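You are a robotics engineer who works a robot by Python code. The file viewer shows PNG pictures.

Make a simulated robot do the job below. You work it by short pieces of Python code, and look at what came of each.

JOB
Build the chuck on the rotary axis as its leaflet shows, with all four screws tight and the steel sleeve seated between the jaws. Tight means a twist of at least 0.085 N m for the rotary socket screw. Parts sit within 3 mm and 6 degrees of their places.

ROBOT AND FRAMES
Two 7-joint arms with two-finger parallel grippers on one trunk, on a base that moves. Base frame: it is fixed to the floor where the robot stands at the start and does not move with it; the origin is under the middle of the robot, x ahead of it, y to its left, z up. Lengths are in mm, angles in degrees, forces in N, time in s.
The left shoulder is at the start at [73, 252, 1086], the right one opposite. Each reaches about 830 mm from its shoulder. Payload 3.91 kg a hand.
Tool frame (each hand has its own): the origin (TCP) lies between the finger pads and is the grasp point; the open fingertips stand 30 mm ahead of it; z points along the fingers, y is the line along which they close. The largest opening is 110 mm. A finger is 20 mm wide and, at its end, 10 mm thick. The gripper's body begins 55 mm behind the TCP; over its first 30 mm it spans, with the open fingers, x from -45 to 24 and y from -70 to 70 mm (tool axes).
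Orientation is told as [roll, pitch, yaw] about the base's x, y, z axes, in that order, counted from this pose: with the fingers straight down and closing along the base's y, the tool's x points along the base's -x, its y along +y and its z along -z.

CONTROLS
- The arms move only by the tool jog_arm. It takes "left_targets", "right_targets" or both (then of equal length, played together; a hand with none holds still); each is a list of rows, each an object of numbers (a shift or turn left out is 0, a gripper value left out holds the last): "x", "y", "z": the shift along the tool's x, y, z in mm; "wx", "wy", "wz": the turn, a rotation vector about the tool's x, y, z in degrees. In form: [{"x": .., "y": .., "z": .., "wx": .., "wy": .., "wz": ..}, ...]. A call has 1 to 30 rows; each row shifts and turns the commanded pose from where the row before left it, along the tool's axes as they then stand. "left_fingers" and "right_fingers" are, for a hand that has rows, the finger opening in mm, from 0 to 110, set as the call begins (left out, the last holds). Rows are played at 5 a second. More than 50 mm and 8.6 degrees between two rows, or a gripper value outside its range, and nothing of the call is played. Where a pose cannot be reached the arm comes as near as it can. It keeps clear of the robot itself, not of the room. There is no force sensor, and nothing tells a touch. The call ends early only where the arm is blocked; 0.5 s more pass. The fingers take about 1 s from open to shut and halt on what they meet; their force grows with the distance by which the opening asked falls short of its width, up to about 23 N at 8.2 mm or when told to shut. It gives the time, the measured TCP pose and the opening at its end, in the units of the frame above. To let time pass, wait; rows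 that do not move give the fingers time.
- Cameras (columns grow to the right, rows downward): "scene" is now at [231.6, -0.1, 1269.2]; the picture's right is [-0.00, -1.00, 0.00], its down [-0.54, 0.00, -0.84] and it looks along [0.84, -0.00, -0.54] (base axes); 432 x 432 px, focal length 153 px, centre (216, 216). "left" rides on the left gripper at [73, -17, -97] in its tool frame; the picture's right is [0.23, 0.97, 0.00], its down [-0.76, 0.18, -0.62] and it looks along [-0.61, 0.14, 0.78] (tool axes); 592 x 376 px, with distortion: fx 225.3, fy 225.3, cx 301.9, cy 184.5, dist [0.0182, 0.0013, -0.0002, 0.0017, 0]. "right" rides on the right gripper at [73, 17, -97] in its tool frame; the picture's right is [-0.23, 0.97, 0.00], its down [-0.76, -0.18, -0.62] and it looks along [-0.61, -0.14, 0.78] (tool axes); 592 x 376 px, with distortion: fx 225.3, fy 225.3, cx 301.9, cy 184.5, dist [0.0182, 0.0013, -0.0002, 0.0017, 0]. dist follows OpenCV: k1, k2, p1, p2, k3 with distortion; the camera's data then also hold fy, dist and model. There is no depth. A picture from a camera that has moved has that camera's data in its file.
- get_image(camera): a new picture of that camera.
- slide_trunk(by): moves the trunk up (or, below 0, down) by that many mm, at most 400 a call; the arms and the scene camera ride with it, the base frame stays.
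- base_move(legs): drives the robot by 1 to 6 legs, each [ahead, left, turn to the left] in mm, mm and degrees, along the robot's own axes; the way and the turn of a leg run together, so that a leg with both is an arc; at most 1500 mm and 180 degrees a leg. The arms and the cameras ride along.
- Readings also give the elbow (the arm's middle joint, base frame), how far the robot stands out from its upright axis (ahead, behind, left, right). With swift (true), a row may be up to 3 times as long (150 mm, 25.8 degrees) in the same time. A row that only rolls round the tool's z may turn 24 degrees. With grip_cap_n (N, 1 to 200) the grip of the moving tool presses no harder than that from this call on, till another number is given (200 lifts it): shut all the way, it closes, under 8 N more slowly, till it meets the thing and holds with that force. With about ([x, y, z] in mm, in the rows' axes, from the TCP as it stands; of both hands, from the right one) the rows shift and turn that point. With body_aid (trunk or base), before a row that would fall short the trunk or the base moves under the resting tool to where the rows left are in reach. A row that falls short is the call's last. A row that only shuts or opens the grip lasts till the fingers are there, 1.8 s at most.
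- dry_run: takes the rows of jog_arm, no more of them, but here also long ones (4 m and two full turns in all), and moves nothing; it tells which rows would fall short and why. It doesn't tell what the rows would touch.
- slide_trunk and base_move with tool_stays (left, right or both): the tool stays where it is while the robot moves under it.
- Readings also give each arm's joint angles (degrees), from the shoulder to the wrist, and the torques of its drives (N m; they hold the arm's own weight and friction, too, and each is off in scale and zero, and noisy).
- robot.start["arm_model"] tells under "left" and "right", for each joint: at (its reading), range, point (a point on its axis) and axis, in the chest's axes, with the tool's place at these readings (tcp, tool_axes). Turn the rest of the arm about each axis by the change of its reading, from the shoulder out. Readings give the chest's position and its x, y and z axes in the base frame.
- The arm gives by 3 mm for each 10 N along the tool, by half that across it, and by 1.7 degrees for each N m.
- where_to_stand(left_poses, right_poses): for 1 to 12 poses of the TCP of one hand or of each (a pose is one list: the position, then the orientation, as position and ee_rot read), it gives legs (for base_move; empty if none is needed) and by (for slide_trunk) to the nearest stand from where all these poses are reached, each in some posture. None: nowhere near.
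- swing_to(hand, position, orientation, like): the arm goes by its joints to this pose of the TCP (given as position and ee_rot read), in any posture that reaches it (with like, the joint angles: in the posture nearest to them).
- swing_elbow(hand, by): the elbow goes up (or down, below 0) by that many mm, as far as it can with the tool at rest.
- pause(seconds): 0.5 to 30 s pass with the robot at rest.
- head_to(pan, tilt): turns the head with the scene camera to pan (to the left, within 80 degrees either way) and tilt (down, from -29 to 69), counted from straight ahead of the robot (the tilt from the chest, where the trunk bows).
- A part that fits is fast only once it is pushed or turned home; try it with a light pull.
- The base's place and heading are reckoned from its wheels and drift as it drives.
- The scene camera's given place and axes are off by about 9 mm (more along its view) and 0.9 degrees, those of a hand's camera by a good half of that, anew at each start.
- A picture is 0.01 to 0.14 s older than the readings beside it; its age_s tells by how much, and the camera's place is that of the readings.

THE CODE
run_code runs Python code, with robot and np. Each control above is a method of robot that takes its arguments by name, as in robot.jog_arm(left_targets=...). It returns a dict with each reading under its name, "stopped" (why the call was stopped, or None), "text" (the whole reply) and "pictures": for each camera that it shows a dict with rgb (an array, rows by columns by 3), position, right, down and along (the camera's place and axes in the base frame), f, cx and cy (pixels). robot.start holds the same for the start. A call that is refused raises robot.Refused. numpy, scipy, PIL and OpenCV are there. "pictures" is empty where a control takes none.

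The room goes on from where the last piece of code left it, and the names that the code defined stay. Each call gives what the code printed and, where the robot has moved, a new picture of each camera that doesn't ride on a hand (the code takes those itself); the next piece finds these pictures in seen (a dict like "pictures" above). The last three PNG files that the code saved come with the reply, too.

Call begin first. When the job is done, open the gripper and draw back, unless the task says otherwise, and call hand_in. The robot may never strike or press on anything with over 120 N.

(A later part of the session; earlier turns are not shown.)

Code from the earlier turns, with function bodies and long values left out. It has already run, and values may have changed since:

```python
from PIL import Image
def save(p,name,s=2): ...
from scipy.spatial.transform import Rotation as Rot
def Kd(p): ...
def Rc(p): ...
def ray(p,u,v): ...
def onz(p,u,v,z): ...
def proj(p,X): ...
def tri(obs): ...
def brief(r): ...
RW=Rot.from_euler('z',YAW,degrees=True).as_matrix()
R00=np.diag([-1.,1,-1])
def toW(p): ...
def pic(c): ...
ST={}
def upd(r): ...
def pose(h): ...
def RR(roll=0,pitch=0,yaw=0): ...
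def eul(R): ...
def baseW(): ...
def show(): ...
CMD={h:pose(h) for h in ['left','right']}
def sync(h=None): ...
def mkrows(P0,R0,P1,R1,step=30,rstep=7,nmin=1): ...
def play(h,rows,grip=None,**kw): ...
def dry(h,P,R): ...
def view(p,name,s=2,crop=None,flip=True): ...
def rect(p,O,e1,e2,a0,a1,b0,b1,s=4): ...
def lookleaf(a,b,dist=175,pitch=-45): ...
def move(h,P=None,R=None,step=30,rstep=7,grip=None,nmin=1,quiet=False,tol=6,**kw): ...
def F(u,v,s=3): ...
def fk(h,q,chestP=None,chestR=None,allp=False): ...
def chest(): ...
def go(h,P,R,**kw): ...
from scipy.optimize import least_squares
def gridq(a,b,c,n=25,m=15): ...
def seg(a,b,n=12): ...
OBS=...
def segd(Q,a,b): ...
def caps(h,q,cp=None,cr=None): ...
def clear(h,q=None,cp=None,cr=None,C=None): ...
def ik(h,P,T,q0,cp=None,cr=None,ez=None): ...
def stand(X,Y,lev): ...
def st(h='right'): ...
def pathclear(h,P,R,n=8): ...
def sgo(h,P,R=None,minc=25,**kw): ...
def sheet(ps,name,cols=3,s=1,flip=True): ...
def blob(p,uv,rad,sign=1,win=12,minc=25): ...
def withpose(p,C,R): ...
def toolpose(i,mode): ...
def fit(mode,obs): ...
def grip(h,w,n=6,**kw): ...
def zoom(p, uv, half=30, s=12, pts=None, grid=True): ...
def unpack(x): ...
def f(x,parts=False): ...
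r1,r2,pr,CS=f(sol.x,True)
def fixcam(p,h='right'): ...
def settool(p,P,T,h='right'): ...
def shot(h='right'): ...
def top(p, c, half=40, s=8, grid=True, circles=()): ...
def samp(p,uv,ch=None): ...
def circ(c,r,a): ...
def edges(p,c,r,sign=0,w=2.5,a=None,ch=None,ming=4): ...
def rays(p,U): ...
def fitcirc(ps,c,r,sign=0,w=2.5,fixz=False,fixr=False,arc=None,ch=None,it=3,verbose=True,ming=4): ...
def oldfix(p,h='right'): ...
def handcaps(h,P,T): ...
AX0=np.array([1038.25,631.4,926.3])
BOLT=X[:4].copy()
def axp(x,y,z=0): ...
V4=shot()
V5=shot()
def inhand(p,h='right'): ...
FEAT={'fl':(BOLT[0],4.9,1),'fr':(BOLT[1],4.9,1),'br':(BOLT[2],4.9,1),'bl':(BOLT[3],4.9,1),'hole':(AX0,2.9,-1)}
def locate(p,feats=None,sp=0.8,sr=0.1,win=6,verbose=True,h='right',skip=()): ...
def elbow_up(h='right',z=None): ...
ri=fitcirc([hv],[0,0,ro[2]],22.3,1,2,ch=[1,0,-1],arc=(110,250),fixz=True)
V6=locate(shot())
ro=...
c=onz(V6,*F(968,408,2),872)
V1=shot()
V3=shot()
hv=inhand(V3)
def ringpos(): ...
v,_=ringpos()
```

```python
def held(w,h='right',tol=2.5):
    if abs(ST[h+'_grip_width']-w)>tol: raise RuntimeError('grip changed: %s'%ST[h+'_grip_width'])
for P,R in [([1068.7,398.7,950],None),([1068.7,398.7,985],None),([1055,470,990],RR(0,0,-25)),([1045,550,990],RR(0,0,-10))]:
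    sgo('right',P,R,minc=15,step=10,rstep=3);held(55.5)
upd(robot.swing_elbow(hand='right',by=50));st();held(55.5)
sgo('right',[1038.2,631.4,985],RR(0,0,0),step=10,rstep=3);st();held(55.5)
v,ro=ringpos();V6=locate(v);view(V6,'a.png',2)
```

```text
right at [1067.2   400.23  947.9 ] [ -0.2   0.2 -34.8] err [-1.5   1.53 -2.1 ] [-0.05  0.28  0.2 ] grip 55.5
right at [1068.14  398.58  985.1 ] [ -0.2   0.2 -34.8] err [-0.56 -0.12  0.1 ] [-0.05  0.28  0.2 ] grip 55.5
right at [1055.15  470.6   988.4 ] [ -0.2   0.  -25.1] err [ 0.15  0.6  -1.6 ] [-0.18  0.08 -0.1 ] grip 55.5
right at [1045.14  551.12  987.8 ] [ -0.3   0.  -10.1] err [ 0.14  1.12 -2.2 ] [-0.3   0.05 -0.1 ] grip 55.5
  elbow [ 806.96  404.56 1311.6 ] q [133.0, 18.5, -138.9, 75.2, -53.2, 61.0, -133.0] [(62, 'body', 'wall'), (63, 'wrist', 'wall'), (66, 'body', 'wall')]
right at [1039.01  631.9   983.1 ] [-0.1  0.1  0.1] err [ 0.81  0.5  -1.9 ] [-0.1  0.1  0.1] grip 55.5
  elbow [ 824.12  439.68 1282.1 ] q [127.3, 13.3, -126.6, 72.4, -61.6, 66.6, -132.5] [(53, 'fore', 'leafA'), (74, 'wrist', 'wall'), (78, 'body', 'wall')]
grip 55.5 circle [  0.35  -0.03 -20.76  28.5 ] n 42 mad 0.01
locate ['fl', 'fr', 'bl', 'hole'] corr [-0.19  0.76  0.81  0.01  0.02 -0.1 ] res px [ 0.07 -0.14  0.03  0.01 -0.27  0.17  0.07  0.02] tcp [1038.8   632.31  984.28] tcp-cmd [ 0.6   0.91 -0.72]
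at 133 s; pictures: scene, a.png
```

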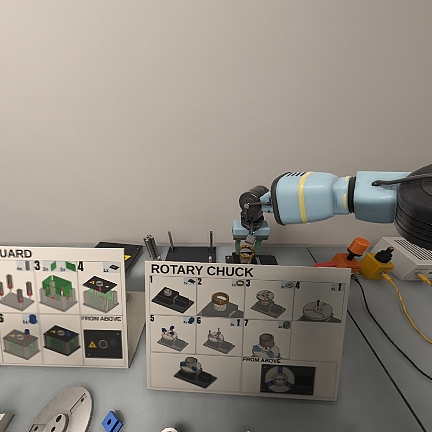

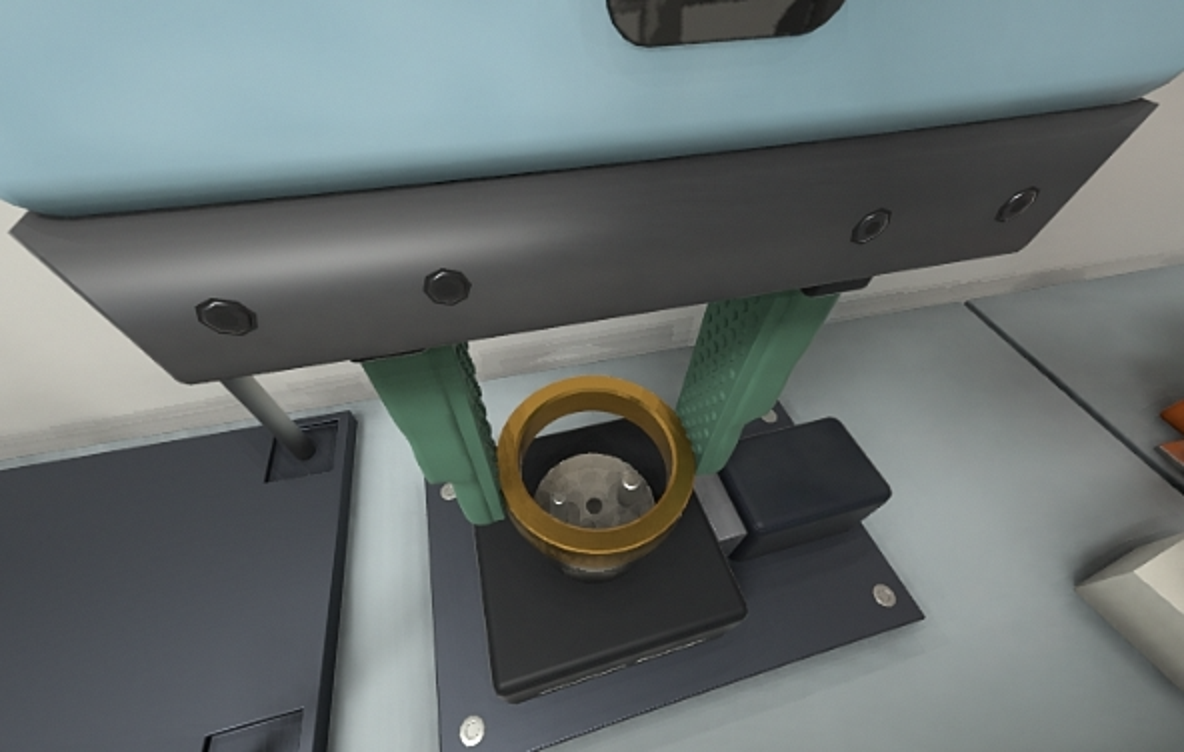

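```python
def nudge(d,h='right',step=3,**kw): return move(h,CMD[h][0]+np.array(d,float),step=step,quiet=True,**kw)
def servo(target,off,n=3,tol=0.25,loc=None,zfree=False,h='right'):
    # bring the in-hand point off (upright hand axes) to target
    loc=loc or locate
    for i in range(n):
        v=loc(shot(h));pt=v['tcp']+v['T']@R00@np.array(off,float);e=np.array(target)-pt
        print('   point',pt,'error',e)
        if zfree: e[2]=0
        if (np.linalg.norm(e[:2])<tol and abs(e[2])<0.8) or i==n-1: break
        nudge(e,h)
    return v
upd(robot.swing_elbow(hand='right',by=50));st()
move('right',[1037.6,630.8,963],step=6);st()
v=servo([AX0[0],AX0[1],930.5],[0.2,0.05,-32.5],4);held(55.5)
Image.fromarray(zoom(v,(295,135),(70,60),8,grid=False)[::-1,::-1]).save('a.png')
```

```text
elbow [ 817.87  476.06 1320.9 ] q [134.2, 5.8, -143.2, 72.2, -43.4, 57.5, -140.4] [(66, 'fore', 'leafA'), (75, 'wrist', 'wall'), (79, 'body', 'wall')]
right at [1036.28  630.23  962.  ] [-0.1  0.   0.1] err [-1.32 -0.57 -1.  ] [-0.1 -0.   0.1] grip 55.5
  elbow [ 823.15  462.38 1298.8 ] q [130.4, 8.2, -139.0, 72.5, -50.4, 57.9, -137.0] [(51, 'fore', 'leafA'), (75, 'body', 'rods'), (77, 'wrist', 'wall')]
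locate ['fr', 'hole'] corr [ 0.42  0.17  0.88 -0.01  0.01 -0.03] res px [-0.02 -0.01  0.02  0.03] tcp [1036.78  630.62  962.66] tcp-cmd [-0.82 -0.18 -0.34]
   point [1036.97  630.61  930.16] error [1.28 0.79 0.34]
locate ['fl', 'fr', 'hole'] corr [-0.23  0.73  0.29 -0.02  0.02 -0.08] res px [-0.01  0.02 -0.03 -0.04  0.05  0.01] tcp [1038.26  630.9   962.67] tcp-cmd [-0.62 -0.69 -0.67]
   point [1038.45  630.87  930.17] error [-0.2   0.53  0.33]
locate ['fl', 'fr', 'hole'] corr [-0.25  0.9   0.33 -0.03  0.02 -0.09] res px [-0.    0.03 -0.04 -0.03  0.05 -0.  ] tcp [1038.1   631.31  962.63] tcp-cmd [-0.59 -0.81 -1.04]
   point [1038.28  631.28  930.13] error [-0.03  0.12  0.37]
at 137 s; pictures: scene, a.png
```

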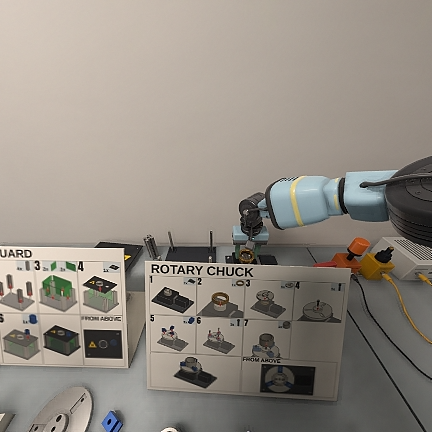

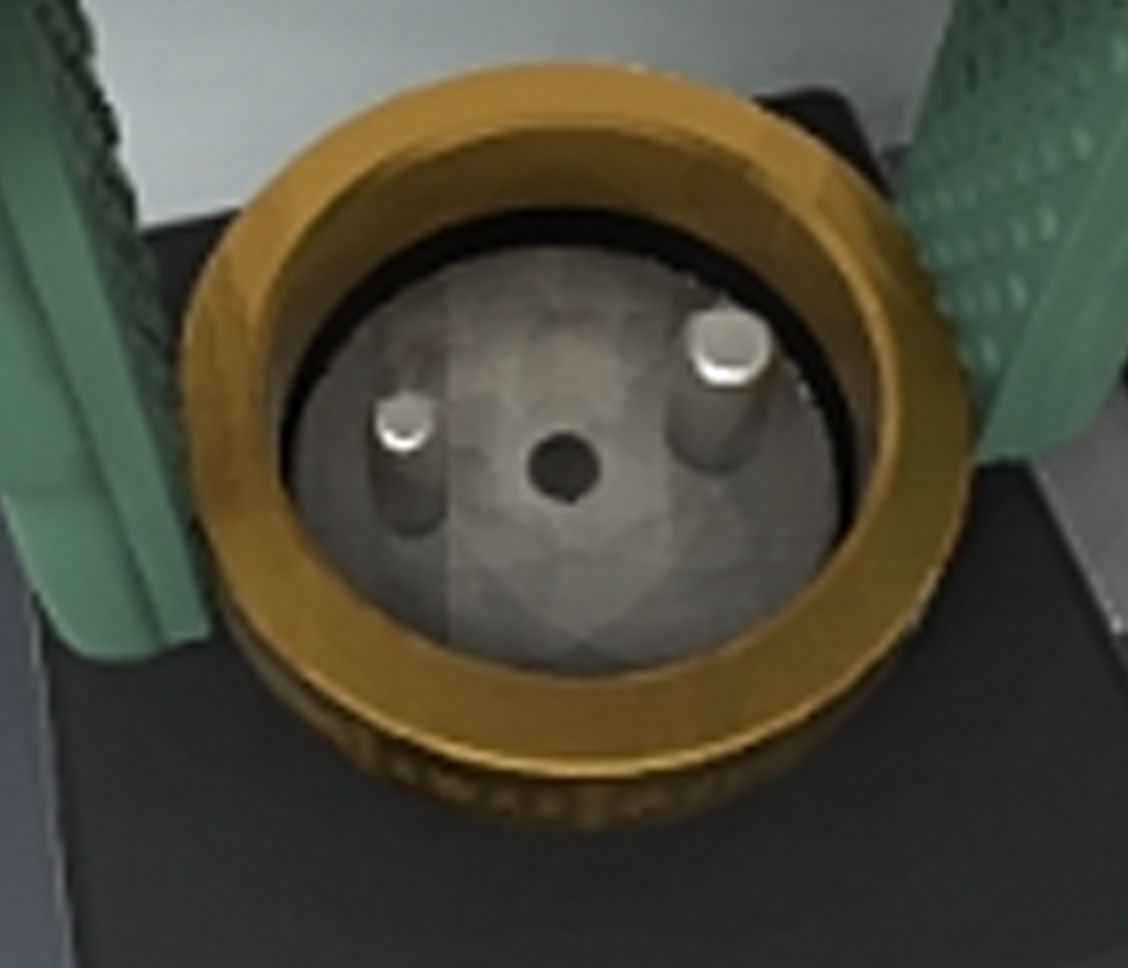

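```python
PINV=[v,V6]
for dz in (-7,-7,-5):
    nudge([0,0,dz],step=2);v,ro=ringpos();v=locate(v);print(clear('right')[0])
    if abs(ro[2]+20.5)>1.5 or v['tcp'][2]-CMD['right'][0][2]>1.0: break
Image.fromarray(zoom(v,(295,135),(70,60),8,grid=False)[::-1,::-1]).save('a.png')
```

```text
grip 55.5 circle [ -0.01   0.03 -20.32  28.5 ] n 42 mad 0.01
locate ['fl', 'fr', 'hole'] corr [-0.25 -0.61  0.68  0.03  0.06 -0.1 ] res px [-0.06 -0.03  0.02 -0.12  0.03  0.14] tcp [1037.45  631.71  955.29] tcp-cmd [-1.23 -0.4  -1.38]
(38, 'fore', 'leafA')
grip 55.5 circle [  0.35  -0.07 -20.62  28.5 ] n 42 mad 0.02
locate ['fl', 'fr', 'hole'] corr [ 0.24  0.16  0.64 -0.02 -0.01 -0.05] res px [ 0.04  0.03 -0.03  0.01 -0.01 -0.03] tcp [1037.9   632.12  947.84] tcp-cmd [-0.78  0.   -1.83]
(29, 'fore', 'leafA')
grip 55.5 circle [  0.09   0.02 -20.36  28.5 ] n 42 mad 0.01
locate ['fl', 'fr', 'br', 'hole'] corr [ 0.59  0.67  0.7  -0.09 -0.05  0.03] res px [-0.03  0.09 -0.16 -0.18  0.83  0.29 -0.   -0.07] tcp [1037.79  632.11  943.94] tcp-cmd [-0.89 -0.01 -0.73]
(26, 'fore', 'leafA')
at 140 s; pictures: scene, a.png
```

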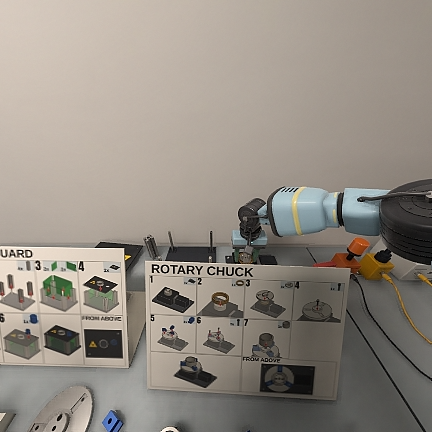

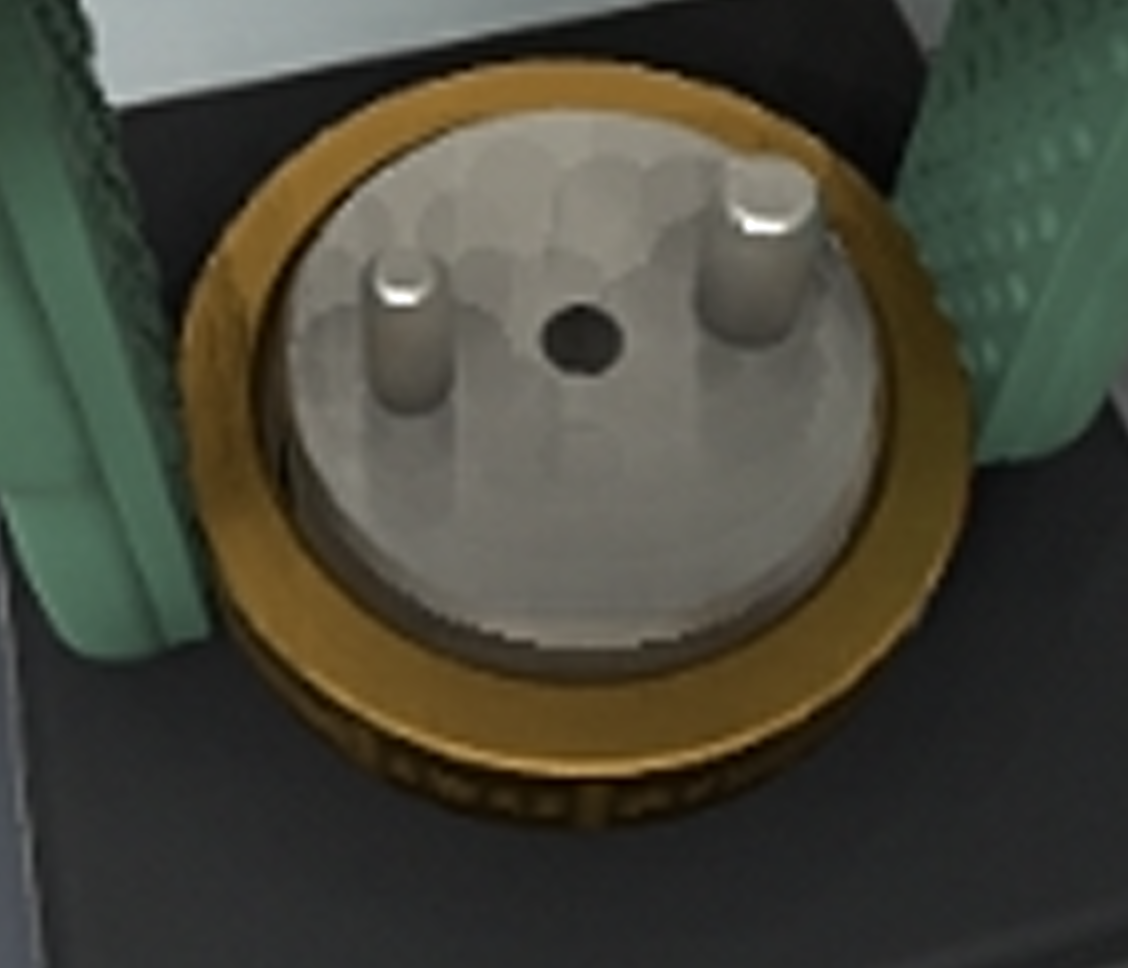

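```python
PINV.append(v)
upd(robot.swing_elbow(hand='right',by=30));st()
nudge([0.3,-0.5,-2.2],step=1);v,ro=ringpos();v=locate(v,skip=['br'])
nudge([0,0,-1.5],step=1);v,ro=ringpos();v=locate(v,skip=['br'])
grip('right',75);v=locate(shot());PINV.append(v)
fitcirc([v],[AX0[0],AX0[1],922],28.5,-1,2,ch=[1,0,-1],arc=(-60,60),fixr=True)
move('right',[1038,631.5,1000],step=15);v2=locate(shot());PINV.append(v2)
fitcirc([v,v2],[AX0[0],AX0[1],922],28.5,-1,2,ch=[1,0,-1],arc=(-60,60),fixr=True)
Image.fromarray(np.hstack([zoom(q,proj(q,AX0)[0],(60,60),7,grid=False)[::-1,::-1] for q in (v,v2)])).save('a.png')
```

```text
elbow [ 830.02  462.04 1281.  ] q [127.6, 8.6, -137.3, 71.5, -53.5, 57.8, -135.8] [(38, 'fore', 'leafA'), (67, 'body', 'rods'), (75, 'body', 'rods')]
grip 55.5 circle [  0.29  -0.05 -20.61  28.5 ] n 42 mad 0.0
locate ['fl', 'hole'] corr [-0.3  -0.19  0.98  0.01  0.02  0.01] res px [ 0.01 -0.02 -0.01  0.03] tcp [1038.55  631.48  943.92] tcp-cmd [-0.44 -0.14  1.45]
grip 55.5 circle [  0.28   0.01 -20.58  28.5 ] n 42 mad 0.01
locate ['fl', 'fr', 'hole'] corr [-0.31 -0.24  0.84 -0.01  0.02 -0.09] res px [ 0.01  0.01 -0.02 -0.04  0.    0.02] tcp [1038.73  631.51  943.78] tcp-cmd [-0.26 -0.1   2.81]
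locate ['fl', 'fr', 'hole'] corr [ 0.39  0.65  1.38 -0.04  0.02 -0.13] res px [ 0.01  0.04 -0.05 -0.04  0.04  0.01] tcp [1039.59  631.42  941.  ] tcp-cmd [ 0.61 -0.19  0.03]
circle [1038.34  631.51  923.94   28.5 ] n 42 mad 0.02
right at [1037.51  631.5   996.3 ] [-0.2  0.   0.1] err [-0.49  0.   -3.7 ] [-0.2 -0.   0.1] grip 74.7
locate ['fl', 'fr', 'hole'] corr [-0.53  0.41  1.25 -0.01  0.02 -0.06] res px [ 0.06  0.02 -0.06  0.   -0.   -0.02] tcp [1037.19  631.58  997.86] tcp-cmd [-0.81  0.08 -2.14]
circle [1039.07  631.3   923.07   28.5 ] n 82 mad 0.09
at 146 s; pictures: scene, a.png
```

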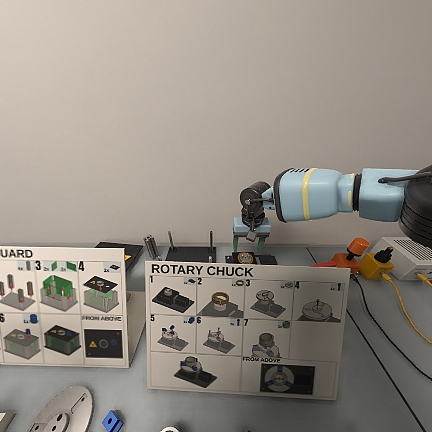

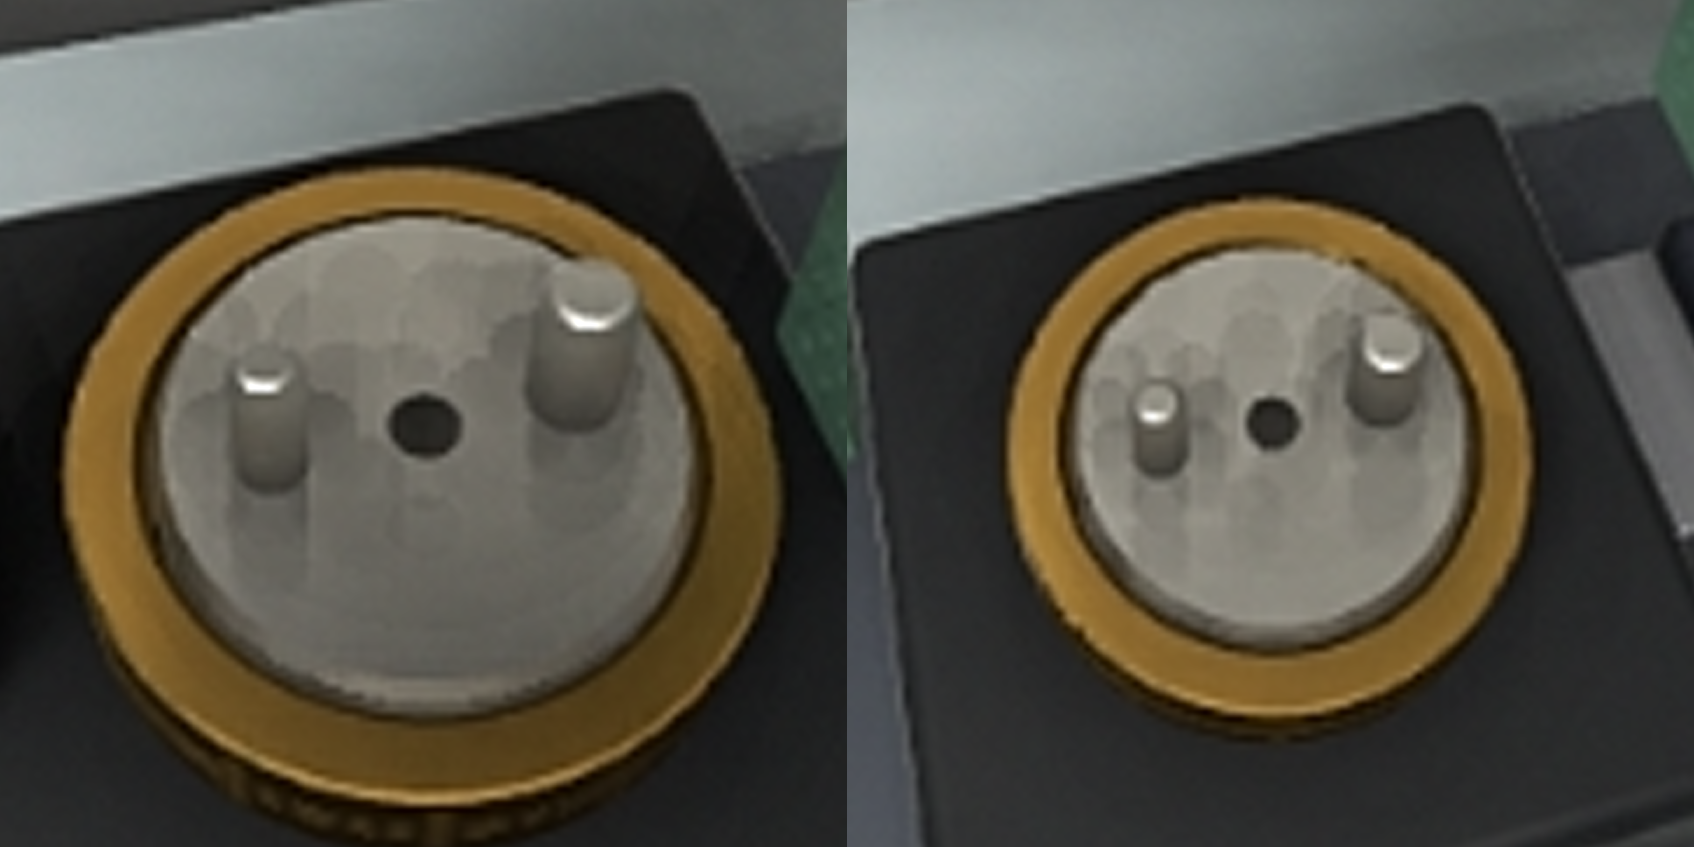

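```python
a,b=axp(0,12.5),axp(0,-12.5);print(a,b)
cc=[(a[0],a[1],3),(b[0],b[1],4),(AX0[0],AX0[1],2.75)]
sheet([top(p,[AX0[0],AX0[1],z],22,13,circles=cc) for z in (926.3,938.3) for p in (PINV[3],PINV[4],CS[9])],'a.png',3,flip=False)
```

```text
[1037.85  643.89  926.3 ] [1038.65  618.91  926.3 ]
at 146 s; pictures: a.png
```

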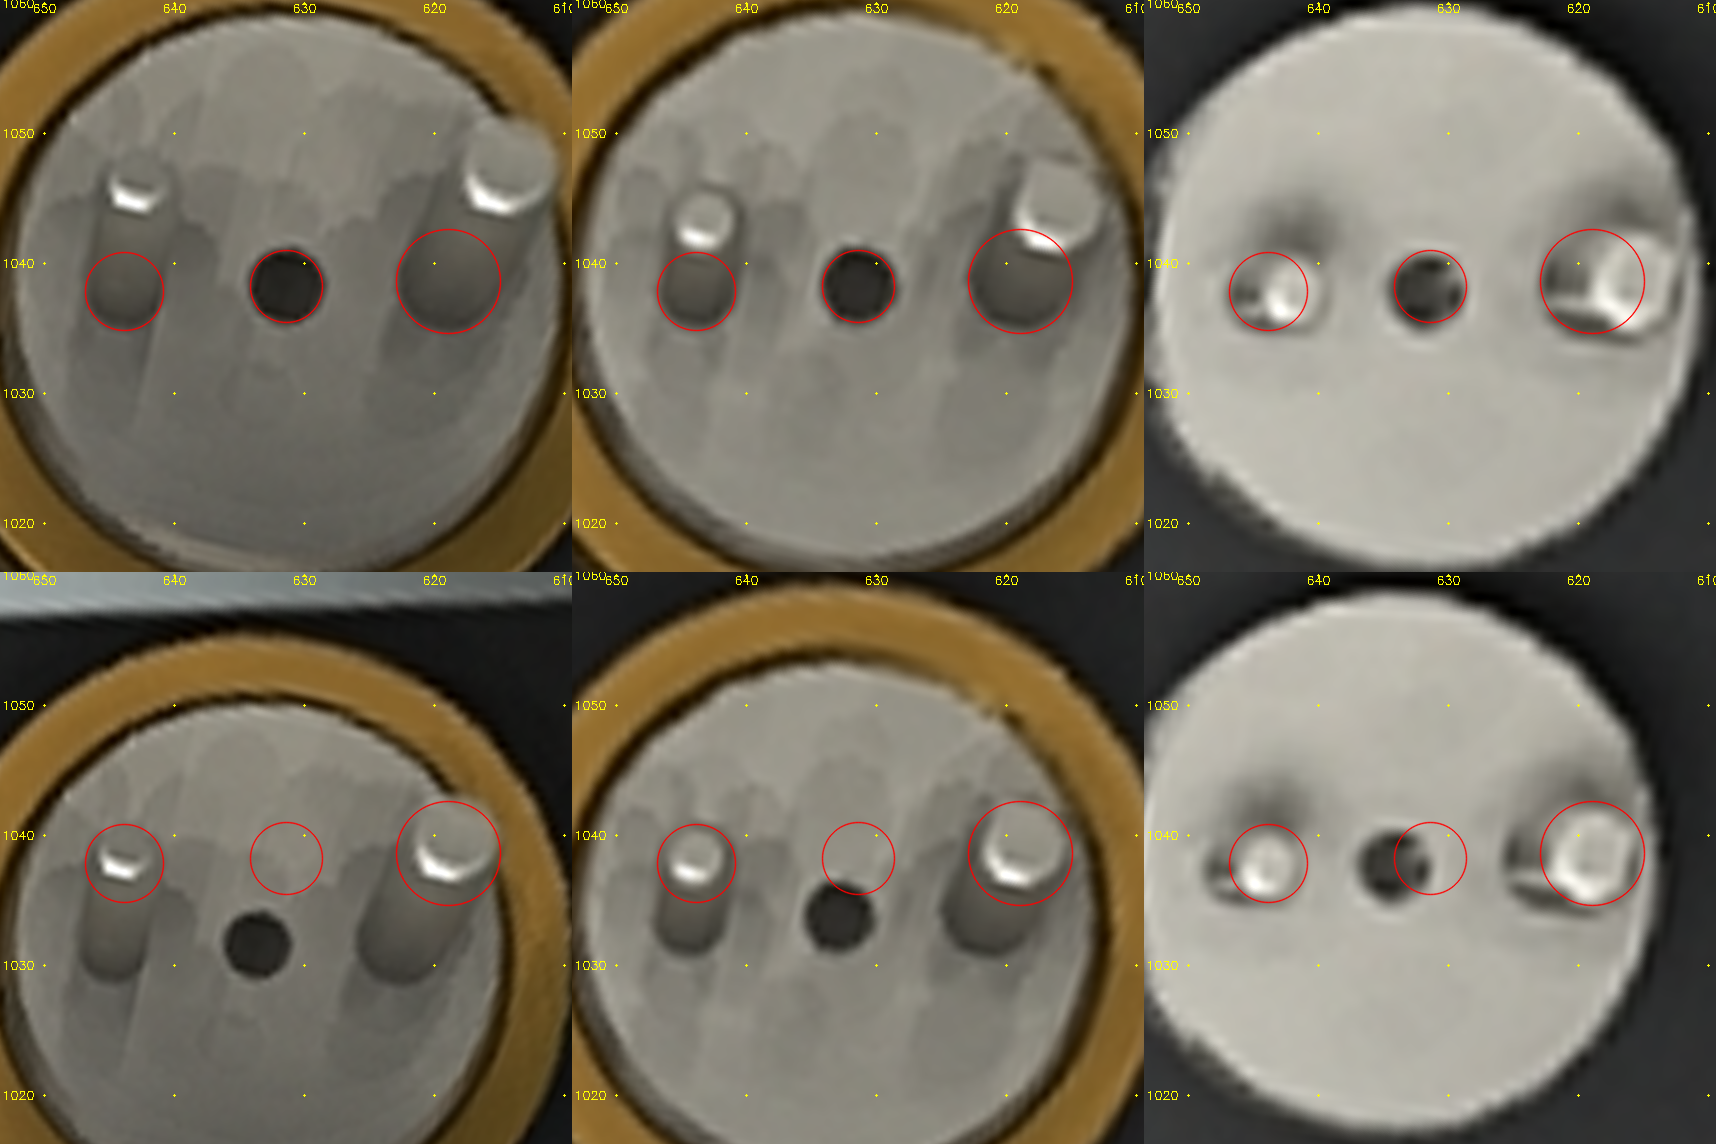

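```python
TW=np.zeros(3)
def toW(p):
    q=dict(p)
    for k in ['right','down','along']: q[k]=RW.T@np.array(p[k],float)
    q['position']=RW.T@np.array(p['position'],float)+TW
    return q
def pose(h):
    return RW.T@np.array(ST[h+'_position'],float)+TW, RW.T@Rot.from_euler('xyz',ST[h+'_ee_rot'],degrees=True).as_matrix()@R00
def chest(): return RW.T@np.array(ST['chest position'])+TW,RW.T@np.array(ST['chest axes']).T
def baseW():
    x,y,hd=ST['robot x, y, heading'];return (RW.T@np.array([x,y,0])+TW)[:2],hd-np.degrees(np.arctan2(RW[1,0],RW[0,0]))
def st(h='right'): print('  elbow',RW.T@ST[h+'_elbow']+TW,'q',ST[h+'_joint angles'],clear(h)[:3])
def drive(X,Y,order='xy'):
    # straight legs in the bench frame; the commanded hand poses ride along
    b0,h0=baseW();d=np.array([X,Y])-b0
    Rb=Rot.from_euler('z',h0,degrees=True).as_matrix()[:2,:2].T
    parts={'x':[d[0],0],'y':[0,d[1]],'d':d};legs=[]
    for k in order:
        v=Rb@np.array(parts[k])
        if np.linalg.norm(v)>3: legs.append([float(v[0]),float(v[1]),0])
    r=upd(robot.base_move(legs=legs));b1,h1=baseW()
    if r['stopped']: print('BASE STOPPED',r['text'])
    Rz=Rot.from_euler('z',h1-h0,degrees=True).as_matrix()
    for h in CMD:
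        P,R=CMD[h];CMD[h]=(Rz@(P-np.r_[b0,0])+np.r_[b1,0],Rz@R)
    print('base',b1,round(h1,2),'right-cmd',pose('right')[0]-CMD['right'][0])
sgo('right',[1030,620,1100]);sgo('right',[1000,600,1200]);st()
sgo('right',[900,560,1230],RR(0,-5,0));st()
drive(270,742,'x')
upd(robot.head_to(pan=55,tilt=25));p=pic('scene');view(p,'a.png',3,flip=False)
```

```text
right at [1030.8   619.04 1098.5 ] [-0.1  0.   0.1] err [ 0.8  -0.96 -1.5 ] [-0.1 -0.   0.1] grip 74.7
right at [1000.05  600.7  1197.4 ] [-0.1  0.   0.1] err [ 0.05  0.7  -2.6 ] [-0.1 -0.   0.1] grip 74.7
  elbow [ 768.11  393.57 1382.4 ] q [146.5, 21.4, -117.3, 76.5, -54.3, 88.0, -133.9] [(113, 'wrist', 'wall'), (117, 'body', 'wall'), (117, 'fore2', 'wall')]
right at [ 900.08  560.02 1227.9 ] [-0.1 -5.2 -0.1] err [ 0.08  0.02 -2.1 ] [-0.1  -0.2  -0.11] grip 74.7
  elbow [ 706.2   306.33 1390.8 ] q [154.6, 38.6, -110.2, 104.4, -59.0, 89.2, -119.9] [(144, 'body', 'leafA'), (155, 'body', 'leafA'), (160, 'body', 'leafA')]
base [270.57 744.91] 0.1 right-cmd [-0.08 -3.64 -2.3 ]
at 154 s; pictures: scene, a.png
```

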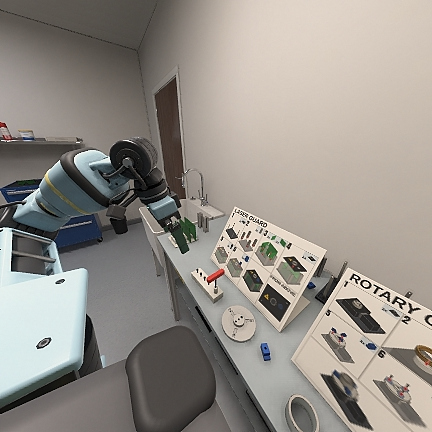

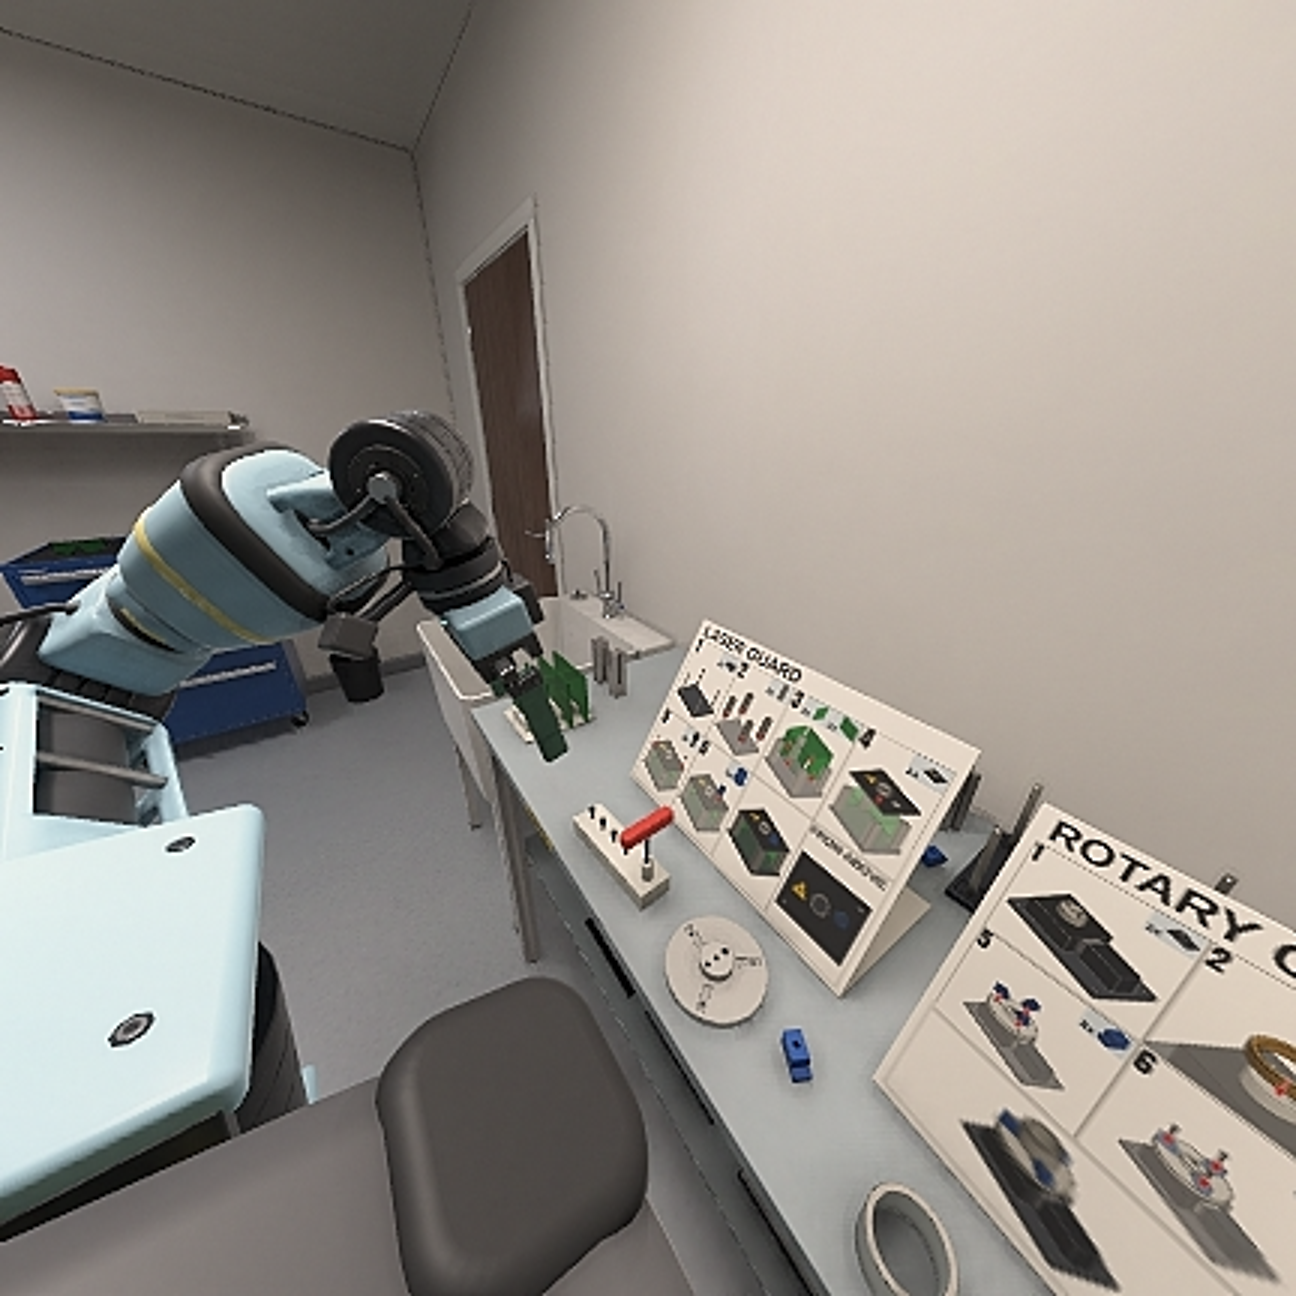

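```python
upd(robot.head_to(pan=0,tilt=35))
drive(270,1200,'y');sync()
OBS['keyL']=np.vstack([circ([650,1195,z],40,np.radians(np.arange(0,360,30))) for z in (970,990)])
sgo('right',[660,1060,1100],RR(0,0,0));st();W1=shot();view(W1,'a.png',3)
```

```text
base [ 261.9  1204.95] -0.1 right-cmd [ 7.25 -0.14 -1.9 ]
right at [ 659.35 1056.93 1100.5 ] [0. 0. 0.] err [-0.65 -3.07  0.5 ] [0. 0. 0.] grip 74.7
  elbow [ 553.24  770.88 1344.  ] q [141.5, 37.3, -111.5, 119.1, -67.9, 77.6, -105.6] [(166, 'body', 'keyL'), (168, 'body', 'keyL'), (181, 'body', 'keyL')]
at 162 s; pictures: scene, a.png
```

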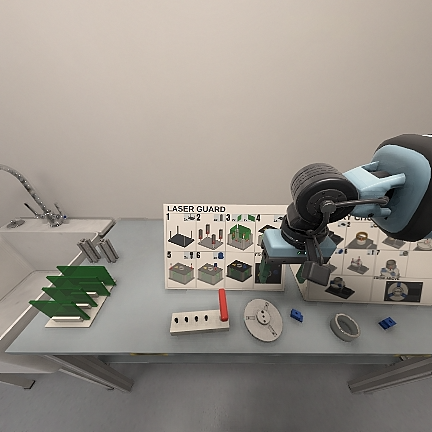

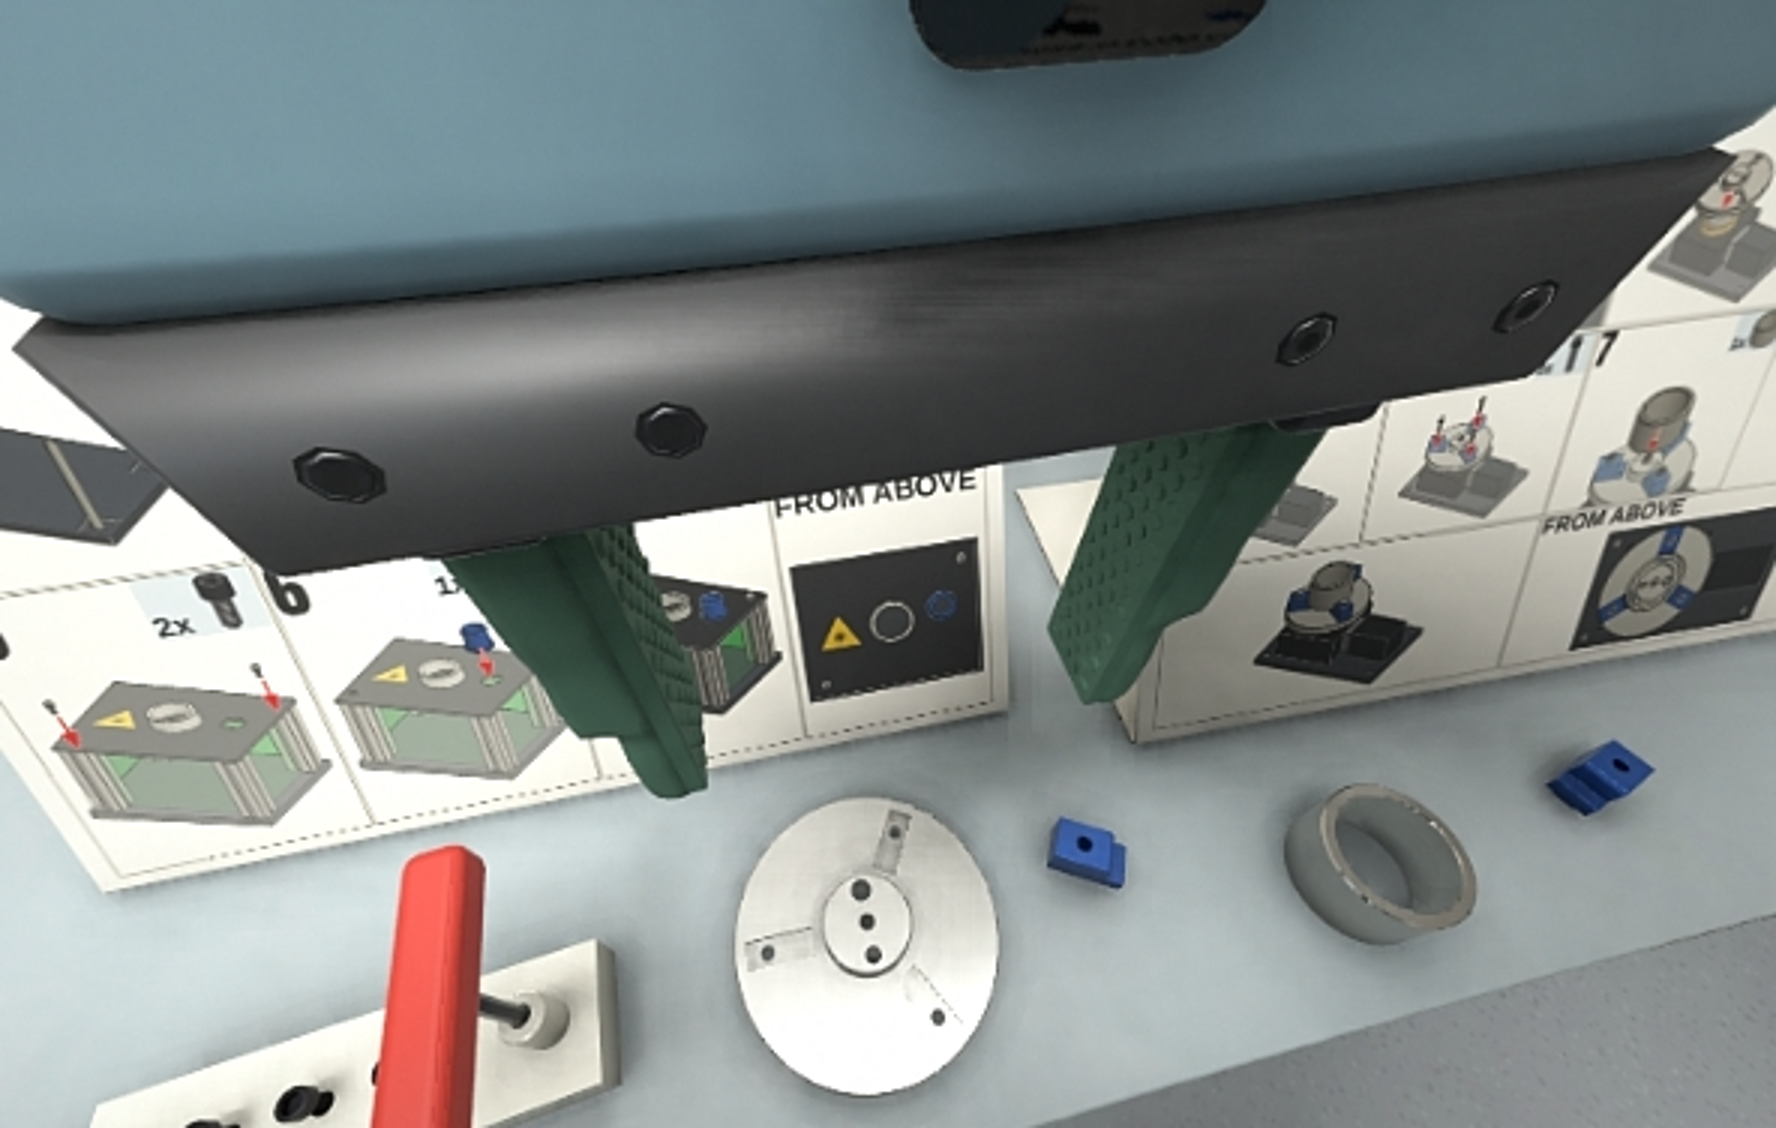

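```python
c=onz(W1,*F(867,921),883);print(c)
sgo('right',[c[0]+5,c[1]-25,1020],RR(0,0,0));W2=shot()
sgo('right',[c[0],c[1]-10,1020],RR(0,0,40));st();W3=shot()
print(tri([(W1,*F(867,921)),(W2,*blob(W2,proj(W2,c)[0],3.2,-1,6)),(W3,*blob(W3,proj(W3,c)[0],3.2,-1,6))]))
sheet([top(p,c,75,4) for p in (W1,W2,W3)]+[top(p,[640,1200,988],75,4) for p in (W1,W2,W3)],'a.png',3,flip=False)
view(W3,'b.png',2)
```

```text
[ 657.53 1061.24  883.  ]
right at [ 663.71 1032.13 1019.4 ] [0.  0.  0.1] err [ 1.18 -4.11 -0.6 ] [0.  0.  0.1] grip 74.7
right at [ 658.95 1050.37 1019.6 ] [ 0.1 -0.1 40.3] err [ 1.42 -0.87 -0.4 ] [ 0.14 -0.01  0.3 ] grip 74.7
  elbow [ 567.58  765.93 1297.4 ] q [132.9, 38.6, -114.7, 122.4, -79.5, 72.4, -142.1] [(92, 'body', 'keyL'), (107, 'body', 'keyL'), (111, 'body', 'keyL')]
(array([ 656.23, 1061.44,  890.34]), [0.21108306536011834, 0.3048917451251948, 0.0957677109293754])
at 164 s; pictures: scene, a.png, b.png
```

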